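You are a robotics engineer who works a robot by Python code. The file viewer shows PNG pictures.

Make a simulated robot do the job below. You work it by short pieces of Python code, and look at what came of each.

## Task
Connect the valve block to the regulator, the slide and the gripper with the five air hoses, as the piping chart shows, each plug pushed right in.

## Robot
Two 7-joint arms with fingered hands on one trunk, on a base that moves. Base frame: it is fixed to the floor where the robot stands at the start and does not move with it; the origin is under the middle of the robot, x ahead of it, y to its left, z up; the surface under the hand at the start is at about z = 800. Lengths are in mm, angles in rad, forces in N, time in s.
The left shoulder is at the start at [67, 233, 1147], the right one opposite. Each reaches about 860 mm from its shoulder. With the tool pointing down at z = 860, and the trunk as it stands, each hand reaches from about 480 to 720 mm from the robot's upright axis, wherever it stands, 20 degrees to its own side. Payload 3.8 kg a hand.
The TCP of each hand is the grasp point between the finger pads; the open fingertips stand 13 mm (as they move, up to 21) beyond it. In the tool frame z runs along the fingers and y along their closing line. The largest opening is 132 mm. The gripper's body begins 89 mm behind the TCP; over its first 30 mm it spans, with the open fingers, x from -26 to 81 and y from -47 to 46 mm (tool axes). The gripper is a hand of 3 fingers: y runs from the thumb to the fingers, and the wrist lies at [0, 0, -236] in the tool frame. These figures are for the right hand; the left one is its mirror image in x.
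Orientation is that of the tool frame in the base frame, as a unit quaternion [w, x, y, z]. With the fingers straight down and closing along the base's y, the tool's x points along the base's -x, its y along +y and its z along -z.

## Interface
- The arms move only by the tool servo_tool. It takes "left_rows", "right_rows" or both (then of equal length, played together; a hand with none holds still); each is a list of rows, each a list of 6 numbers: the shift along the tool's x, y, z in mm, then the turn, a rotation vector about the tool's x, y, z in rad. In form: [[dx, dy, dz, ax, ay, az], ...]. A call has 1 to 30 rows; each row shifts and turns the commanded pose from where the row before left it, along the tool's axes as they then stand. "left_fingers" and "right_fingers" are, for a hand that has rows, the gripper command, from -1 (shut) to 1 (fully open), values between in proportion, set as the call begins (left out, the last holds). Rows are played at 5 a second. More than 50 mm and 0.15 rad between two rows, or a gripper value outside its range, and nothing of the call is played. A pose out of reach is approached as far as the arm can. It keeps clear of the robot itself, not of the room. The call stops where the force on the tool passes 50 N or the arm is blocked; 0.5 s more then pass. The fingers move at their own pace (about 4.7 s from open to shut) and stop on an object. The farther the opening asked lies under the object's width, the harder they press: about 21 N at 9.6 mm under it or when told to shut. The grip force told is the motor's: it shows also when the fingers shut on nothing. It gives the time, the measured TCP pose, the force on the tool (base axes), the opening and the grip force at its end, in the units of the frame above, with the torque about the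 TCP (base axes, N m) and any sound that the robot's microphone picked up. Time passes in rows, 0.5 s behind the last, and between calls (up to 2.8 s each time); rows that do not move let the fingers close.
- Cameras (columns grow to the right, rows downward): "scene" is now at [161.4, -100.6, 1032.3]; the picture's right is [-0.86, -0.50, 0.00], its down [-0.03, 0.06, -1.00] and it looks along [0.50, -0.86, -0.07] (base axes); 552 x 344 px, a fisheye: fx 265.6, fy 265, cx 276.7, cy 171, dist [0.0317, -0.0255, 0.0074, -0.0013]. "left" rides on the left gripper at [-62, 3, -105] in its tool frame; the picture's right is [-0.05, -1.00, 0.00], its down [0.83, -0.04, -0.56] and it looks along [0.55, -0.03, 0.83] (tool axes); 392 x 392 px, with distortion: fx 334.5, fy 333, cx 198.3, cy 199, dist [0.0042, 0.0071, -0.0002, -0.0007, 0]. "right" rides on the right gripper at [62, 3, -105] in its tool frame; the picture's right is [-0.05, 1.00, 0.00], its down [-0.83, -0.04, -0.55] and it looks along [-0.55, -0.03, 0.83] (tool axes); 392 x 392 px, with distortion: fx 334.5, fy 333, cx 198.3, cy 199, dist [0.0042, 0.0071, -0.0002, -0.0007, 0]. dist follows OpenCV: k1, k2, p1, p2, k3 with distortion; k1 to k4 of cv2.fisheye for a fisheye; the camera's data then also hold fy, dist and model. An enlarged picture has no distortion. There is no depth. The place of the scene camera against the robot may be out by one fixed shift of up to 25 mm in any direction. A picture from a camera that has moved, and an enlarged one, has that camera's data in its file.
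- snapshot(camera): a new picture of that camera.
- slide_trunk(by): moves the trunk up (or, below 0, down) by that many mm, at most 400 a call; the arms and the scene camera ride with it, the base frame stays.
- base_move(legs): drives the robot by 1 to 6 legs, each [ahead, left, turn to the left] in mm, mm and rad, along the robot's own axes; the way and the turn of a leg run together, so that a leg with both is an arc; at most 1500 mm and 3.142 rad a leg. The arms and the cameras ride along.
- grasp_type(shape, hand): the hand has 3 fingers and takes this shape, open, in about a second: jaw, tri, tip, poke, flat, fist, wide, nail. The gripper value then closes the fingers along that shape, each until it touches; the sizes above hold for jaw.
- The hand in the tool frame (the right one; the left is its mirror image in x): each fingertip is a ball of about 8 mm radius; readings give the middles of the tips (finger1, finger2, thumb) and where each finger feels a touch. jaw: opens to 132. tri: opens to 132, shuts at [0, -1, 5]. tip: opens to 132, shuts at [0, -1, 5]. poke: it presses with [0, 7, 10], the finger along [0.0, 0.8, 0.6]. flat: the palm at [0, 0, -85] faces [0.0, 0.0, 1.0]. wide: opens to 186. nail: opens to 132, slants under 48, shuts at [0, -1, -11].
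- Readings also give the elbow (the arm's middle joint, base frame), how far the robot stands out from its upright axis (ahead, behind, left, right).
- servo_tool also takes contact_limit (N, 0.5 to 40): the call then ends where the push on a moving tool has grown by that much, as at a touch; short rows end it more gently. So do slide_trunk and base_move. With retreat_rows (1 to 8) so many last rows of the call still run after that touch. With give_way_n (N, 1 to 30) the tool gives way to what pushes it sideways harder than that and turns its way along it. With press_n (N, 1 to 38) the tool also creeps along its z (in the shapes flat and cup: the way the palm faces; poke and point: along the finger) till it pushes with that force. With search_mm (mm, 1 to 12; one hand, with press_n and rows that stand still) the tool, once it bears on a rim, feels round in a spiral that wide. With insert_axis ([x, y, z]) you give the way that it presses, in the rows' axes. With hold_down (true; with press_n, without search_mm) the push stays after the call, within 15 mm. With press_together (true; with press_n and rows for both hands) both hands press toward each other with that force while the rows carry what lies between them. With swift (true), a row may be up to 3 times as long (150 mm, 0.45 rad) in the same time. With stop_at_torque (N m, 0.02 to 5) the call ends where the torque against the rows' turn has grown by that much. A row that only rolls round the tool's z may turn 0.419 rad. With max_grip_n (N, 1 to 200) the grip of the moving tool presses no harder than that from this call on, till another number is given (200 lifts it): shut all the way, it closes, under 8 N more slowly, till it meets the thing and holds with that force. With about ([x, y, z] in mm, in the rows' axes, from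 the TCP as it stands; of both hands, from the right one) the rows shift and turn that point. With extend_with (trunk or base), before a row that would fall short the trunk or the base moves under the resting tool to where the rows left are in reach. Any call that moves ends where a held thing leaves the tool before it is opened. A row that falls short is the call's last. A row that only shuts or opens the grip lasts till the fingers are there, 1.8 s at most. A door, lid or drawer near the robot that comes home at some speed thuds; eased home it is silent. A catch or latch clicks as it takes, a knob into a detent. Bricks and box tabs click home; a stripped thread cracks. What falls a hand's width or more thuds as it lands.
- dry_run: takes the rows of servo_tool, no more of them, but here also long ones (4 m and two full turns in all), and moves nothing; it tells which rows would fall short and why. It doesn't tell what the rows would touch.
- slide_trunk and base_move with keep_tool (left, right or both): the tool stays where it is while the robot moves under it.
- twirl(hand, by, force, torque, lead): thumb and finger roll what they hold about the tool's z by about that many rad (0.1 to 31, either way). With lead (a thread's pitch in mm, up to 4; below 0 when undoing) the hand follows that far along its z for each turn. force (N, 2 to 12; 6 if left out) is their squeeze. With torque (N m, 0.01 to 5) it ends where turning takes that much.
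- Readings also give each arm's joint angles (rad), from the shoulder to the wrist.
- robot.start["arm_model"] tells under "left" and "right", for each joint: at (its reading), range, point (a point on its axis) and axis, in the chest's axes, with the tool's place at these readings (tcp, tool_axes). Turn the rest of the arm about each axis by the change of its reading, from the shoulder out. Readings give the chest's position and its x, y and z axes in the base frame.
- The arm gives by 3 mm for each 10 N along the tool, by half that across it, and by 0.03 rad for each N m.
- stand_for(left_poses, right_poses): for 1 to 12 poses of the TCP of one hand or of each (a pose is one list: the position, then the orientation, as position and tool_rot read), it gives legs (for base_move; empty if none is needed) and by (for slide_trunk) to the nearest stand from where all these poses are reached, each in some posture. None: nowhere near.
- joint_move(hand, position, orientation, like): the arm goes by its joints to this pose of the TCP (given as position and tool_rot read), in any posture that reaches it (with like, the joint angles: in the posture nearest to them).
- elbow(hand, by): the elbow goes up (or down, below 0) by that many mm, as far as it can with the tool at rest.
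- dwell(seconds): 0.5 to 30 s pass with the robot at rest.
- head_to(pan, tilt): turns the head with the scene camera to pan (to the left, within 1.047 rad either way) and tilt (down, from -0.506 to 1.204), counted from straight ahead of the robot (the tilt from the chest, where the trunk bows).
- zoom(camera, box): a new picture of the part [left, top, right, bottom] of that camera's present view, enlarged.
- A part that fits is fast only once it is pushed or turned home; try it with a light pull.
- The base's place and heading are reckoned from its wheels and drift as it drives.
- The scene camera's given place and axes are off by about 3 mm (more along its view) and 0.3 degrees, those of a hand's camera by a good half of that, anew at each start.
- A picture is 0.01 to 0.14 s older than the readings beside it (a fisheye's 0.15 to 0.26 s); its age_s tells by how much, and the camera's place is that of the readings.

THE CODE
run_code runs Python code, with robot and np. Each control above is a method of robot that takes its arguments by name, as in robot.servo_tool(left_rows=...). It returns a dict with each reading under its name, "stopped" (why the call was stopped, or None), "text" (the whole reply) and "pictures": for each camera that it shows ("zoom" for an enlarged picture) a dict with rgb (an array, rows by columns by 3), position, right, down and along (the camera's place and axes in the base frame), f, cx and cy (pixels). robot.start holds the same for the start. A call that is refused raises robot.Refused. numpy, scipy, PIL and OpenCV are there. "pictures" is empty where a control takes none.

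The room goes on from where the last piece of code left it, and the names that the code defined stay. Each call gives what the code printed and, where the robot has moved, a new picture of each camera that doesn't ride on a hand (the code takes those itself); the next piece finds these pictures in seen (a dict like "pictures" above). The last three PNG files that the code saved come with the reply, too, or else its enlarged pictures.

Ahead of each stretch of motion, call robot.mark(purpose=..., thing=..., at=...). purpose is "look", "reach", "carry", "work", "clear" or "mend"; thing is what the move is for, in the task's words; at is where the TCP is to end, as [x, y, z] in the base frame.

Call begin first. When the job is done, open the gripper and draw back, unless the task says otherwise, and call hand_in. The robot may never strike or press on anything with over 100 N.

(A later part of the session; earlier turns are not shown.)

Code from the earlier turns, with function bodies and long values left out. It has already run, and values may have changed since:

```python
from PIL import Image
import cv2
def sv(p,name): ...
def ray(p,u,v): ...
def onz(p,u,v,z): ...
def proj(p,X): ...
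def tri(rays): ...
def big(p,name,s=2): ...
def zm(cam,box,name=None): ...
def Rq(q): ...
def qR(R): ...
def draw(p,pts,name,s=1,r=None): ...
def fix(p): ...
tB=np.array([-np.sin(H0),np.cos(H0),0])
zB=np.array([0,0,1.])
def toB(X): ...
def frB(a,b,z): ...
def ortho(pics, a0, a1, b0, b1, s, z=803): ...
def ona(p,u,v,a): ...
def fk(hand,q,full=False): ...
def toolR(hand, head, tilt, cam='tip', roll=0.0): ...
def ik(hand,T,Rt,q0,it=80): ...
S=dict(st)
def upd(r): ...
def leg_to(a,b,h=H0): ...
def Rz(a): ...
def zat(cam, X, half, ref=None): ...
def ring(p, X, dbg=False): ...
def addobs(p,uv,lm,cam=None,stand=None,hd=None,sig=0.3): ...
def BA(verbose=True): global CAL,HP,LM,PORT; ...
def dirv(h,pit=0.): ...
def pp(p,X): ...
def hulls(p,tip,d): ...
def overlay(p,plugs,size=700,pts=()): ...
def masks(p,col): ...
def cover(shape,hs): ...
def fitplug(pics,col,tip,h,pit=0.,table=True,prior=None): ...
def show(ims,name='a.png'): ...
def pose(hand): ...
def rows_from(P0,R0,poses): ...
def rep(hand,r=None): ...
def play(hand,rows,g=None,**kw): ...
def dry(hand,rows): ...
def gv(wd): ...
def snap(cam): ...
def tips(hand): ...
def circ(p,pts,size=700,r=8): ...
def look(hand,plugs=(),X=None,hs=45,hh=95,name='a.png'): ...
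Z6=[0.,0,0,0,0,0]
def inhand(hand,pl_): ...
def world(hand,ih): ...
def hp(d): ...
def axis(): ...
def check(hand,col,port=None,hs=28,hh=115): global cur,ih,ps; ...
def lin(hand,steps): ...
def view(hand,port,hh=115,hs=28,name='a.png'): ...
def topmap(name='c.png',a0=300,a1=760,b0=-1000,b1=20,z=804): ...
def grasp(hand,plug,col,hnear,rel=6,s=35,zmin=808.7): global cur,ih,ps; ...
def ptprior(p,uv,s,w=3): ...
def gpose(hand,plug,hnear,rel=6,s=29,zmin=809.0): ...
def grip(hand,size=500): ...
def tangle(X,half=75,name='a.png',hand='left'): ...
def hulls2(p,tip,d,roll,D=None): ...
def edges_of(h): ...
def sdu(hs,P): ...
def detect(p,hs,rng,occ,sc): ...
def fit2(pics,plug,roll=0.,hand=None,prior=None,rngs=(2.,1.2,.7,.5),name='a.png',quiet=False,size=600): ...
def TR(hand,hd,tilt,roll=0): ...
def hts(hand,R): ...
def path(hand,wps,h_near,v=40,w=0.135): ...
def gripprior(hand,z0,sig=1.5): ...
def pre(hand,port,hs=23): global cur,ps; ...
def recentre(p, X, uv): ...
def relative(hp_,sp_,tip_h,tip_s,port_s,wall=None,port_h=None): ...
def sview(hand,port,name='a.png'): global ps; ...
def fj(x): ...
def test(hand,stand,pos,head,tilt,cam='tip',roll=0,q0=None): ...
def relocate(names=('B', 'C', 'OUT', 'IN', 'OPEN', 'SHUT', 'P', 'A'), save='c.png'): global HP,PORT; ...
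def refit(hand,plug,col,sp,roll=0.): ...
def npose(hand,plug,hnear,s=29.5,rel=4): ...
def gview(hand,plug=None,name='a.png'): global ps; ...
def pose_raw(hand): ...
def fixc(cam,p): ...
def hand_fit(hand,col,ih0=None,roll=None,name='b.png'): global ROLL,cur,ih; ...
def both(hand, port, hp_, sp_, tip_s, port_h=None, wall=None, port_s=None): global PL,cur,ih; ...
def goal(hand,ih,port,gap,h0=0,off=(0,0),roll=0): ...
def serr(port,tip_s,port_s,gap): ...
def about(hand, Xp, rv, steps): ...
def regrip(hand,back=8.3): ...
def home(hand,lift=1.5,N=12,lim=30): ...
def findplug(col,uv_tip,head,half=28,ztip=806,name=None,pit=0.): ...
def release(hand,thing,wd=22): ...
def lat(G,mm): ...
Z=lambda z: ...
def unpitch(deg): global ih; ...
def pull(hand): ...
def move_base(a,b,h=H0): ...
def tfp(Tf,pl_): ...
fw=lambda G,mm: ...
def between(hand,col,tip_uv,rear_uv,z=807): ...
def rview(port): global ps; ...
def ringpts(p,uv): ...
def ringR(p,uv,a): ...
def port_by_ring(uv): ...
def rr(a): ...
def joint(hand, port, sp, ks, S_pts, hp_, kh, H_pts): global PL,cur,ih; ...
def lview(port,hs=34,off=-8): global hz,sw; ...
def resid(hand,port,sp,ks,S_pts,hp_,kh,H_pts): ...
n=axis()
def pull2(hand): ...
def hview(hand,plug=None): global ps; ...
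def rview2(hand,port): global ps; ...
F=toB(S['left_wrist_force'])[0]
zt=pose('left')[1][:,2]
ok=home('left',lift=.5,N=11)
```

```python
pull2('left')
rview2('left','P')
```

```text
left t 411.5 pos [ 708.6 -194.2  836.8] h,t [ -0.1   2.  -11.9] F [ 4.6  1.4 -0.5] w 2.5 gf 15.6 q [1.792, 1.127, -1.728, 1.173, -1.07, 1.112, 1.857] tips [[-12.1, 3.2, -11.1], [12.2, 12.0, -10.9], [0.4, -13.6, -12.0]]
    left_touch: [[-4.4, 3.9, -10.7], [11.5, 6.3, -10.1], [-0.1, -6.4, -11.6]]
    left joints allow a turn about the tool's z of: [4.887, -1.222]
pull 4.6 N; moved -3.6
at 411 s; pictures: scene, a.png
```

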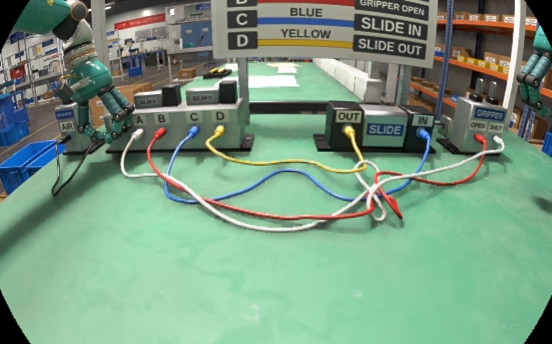

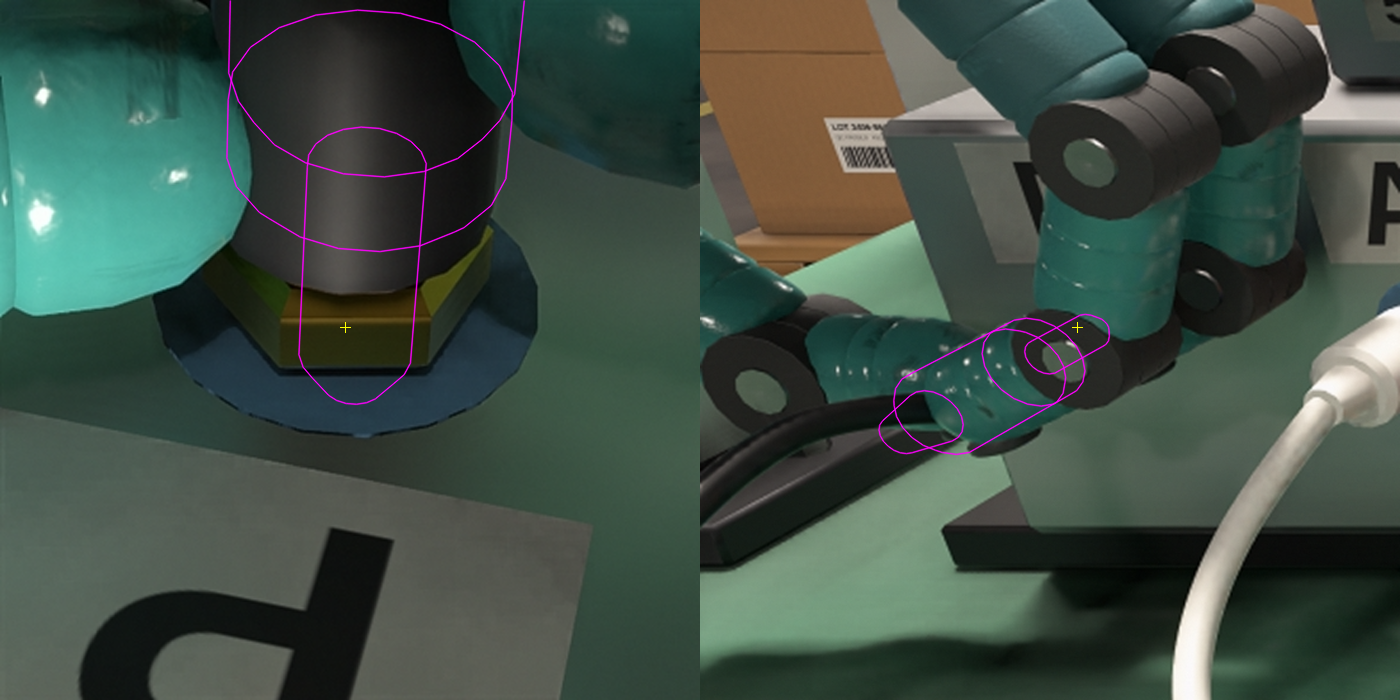

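```python
U=release('left','black hose plug',wd=21)
robot.mark(purpose='clear',thing='black hose plug',at=list(frB(570,-120,950)))
rows=path('left',[U,(655,-165,915,0,2,-8),(570,-120,950,0,0,0)],0,v=30)
dry('left',rows)
play('left',rows[:3])
r=upd(robot.servo_tool(left_rows=[list(map(float,x)) for x in rows[3:]],right_rows=[list(Z6)]*(len(rows)-3),left_fingers=0.3,right_fingers=0.3));rep('left',r);rep('right')
s0=snap('scene');ims=[cv2.resize(zat('scene',PORT[k]-12*axis()+8*zB+4*tB,20,s0)['rgb'],(380,380)) for k in PORT]
Image.fromarray(np.vstack([np.hstack(ims[:5]),np.hstack(ims[5:])])).save('a.png')
topmap('b.png',b0=-1100,b1=60)
Image.fromarray(cv2.resize(zm('scene',[205,0,445,70])['rgb'],None,fx=1.5,fy=1.5)).save('c.png')
```

```text
left t 412.6 pos [ 708.5 -194.3  836.8] h,t [ -0.1   1.9 -11.9] F [ 0.4 -0.  -0.1] w 21.8 gf 0.1 q [1.791, 1.122, -1.726, 1.166, -1.068, 1.117, 1.852] tips [[-12.3, 18.6, -10.8], [12.2, 18.9, -10.4], [0.5, -19.2, -12.5]]
    left_mean force: [0.04, 0.09, -0.2]
    right_mean force: [-0.25, -0.08, -0.13]
    left joints allow a turn about the tool's z of: [4.887, -1.222]
8 every row is in reach
left fingertips at the last pose, as now bent (base frame): [[458.0, -351.0, 961.0], [480.0, -360.0, 961.0], [485.0, -320.0, 962.0]]
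left t 413.7 pos [ 680.2 -177.1  897.8] h,t [ -0.    1.9 -10.2] F [ 0.1 -0.5  0.1] w 21.3 gf 0.0 q [1.906, 1.283, -1.73, 1.363, -1.114, 1.199, 1.941] tips [[-12.3, 18.6, -10.8], [12.2, 17.6, -11.4], [-0.4, -19.2, -11.8]]
    left joints allow a turn about the tool's z of: [4.887, -1.047]
left t 415.0 pos [ 571.  -120.7  950.4] h,t [-0.2  0.  -0. ] F [ 0.9 -0.3 -0.4] w 85.6 gf 0.1 q [2.096, 1.614, -1.808, 1.812, -1.295, 1.358, 2.124] tips [[-11.7, 51.3, 5.0], [12.9, 51.1, 5.6], [-0.2, -51.9, 4.3]]
    left joints allow a turn about the tool's z of: [5.061, -0.873]
    right joints allow a turn about the tool's z of: [0.698, -5.236]
right t 415.0 pos [ 590.4 -902.4  938.3] h,t [-9.9  0.1 -0.1] F [0.4 0.3 0.5] w 85.9 gf 0.1 q [1.511, 1.574, -1.119, 1.714, -1.426, 1.522, 2.262] tips [[12.6, 51.7, 5.6], [-12.3, 50.9, 5.2], [0.6, -51.8, 4.0]]
at 415 s; pictures: scene, a.png, b.png, c.png
```

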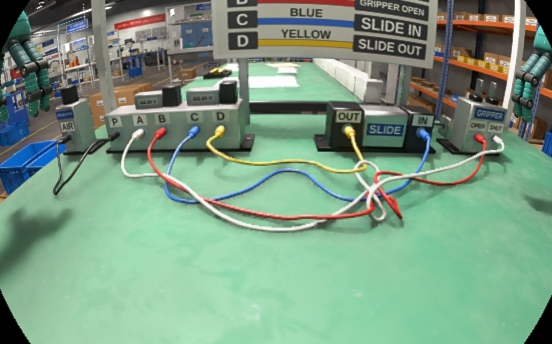

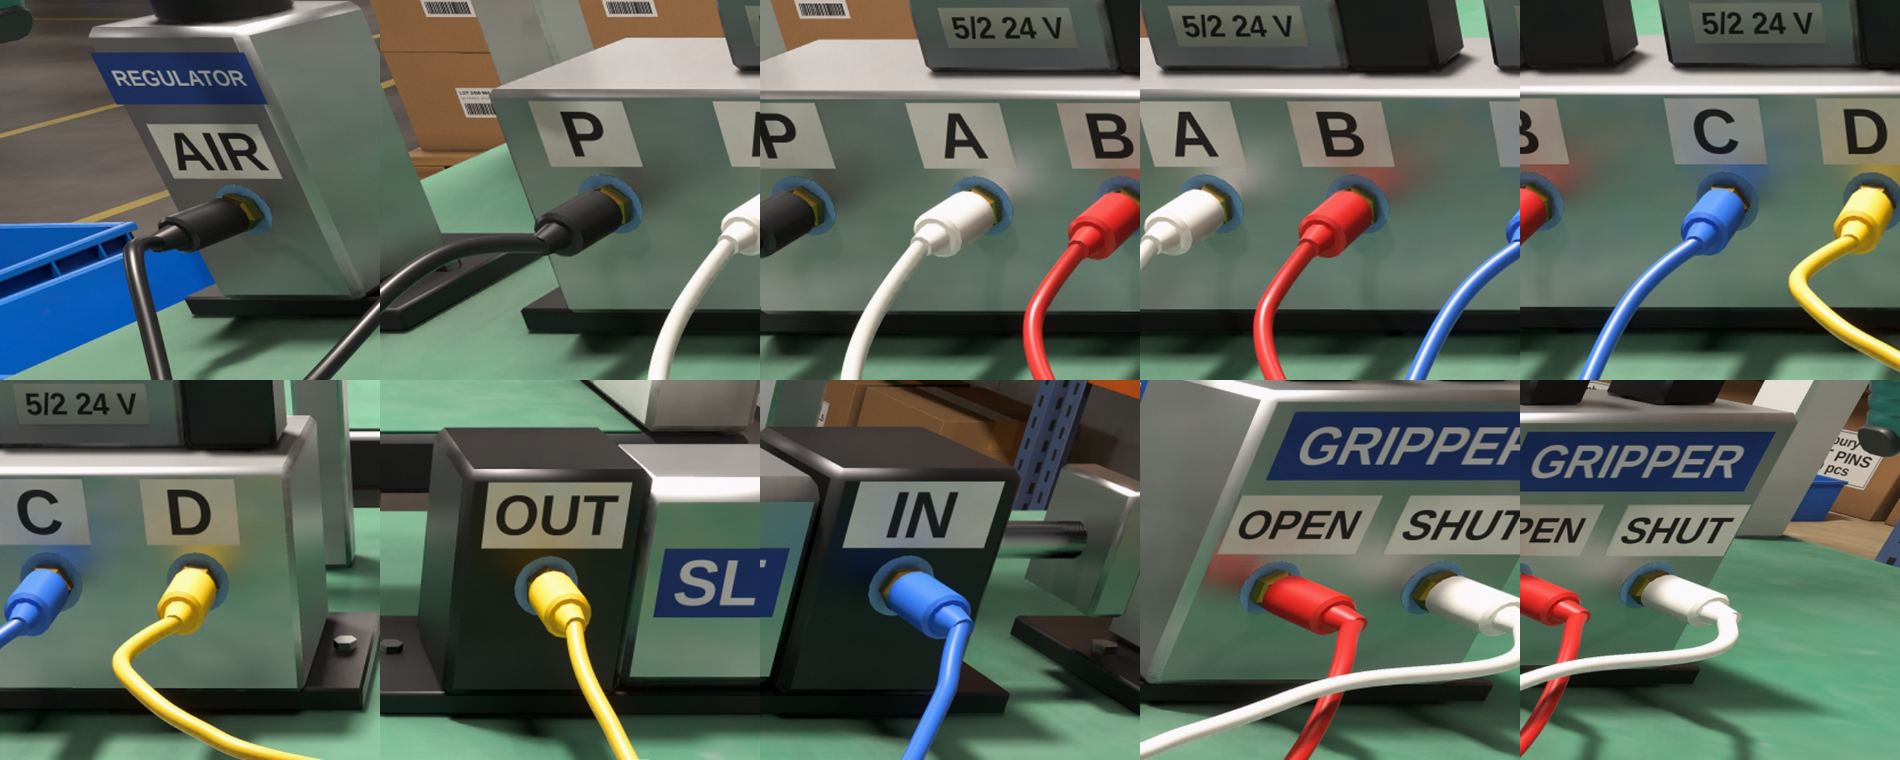

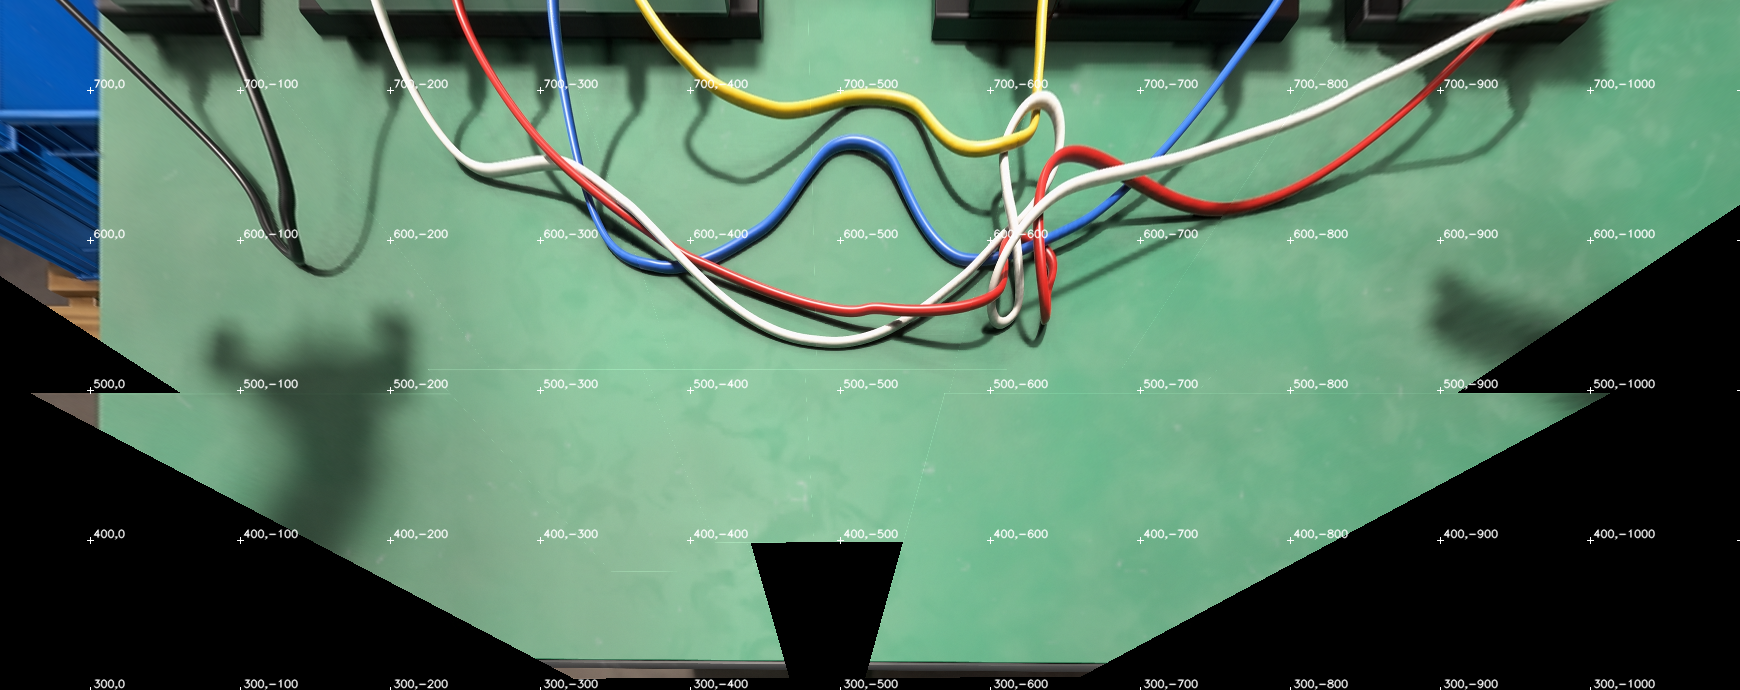

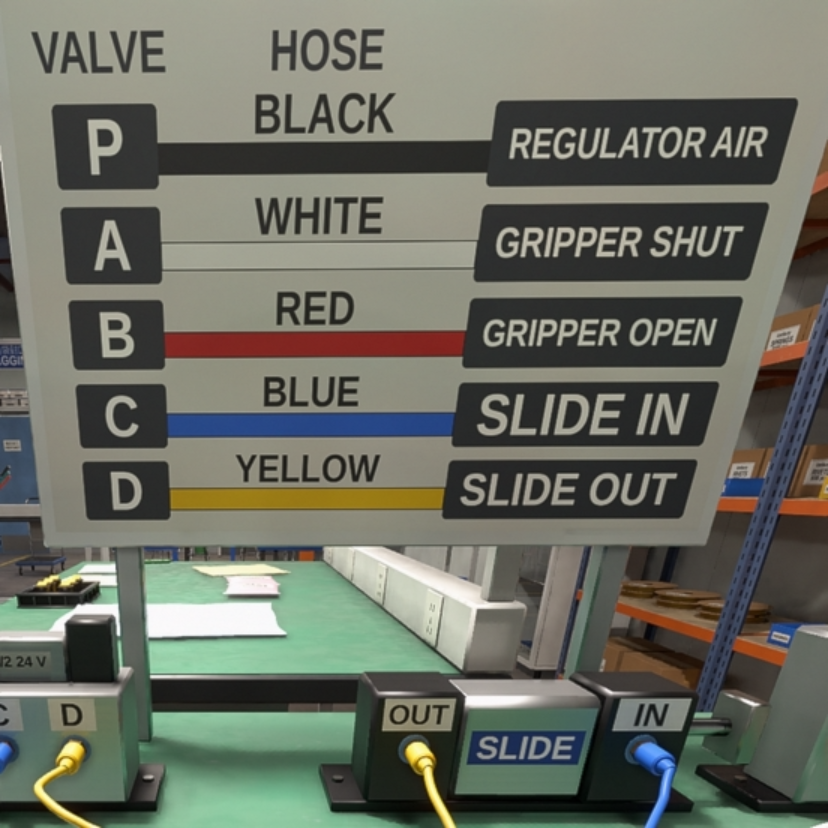

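Request:
hand_in()

```text
Handed in.
```

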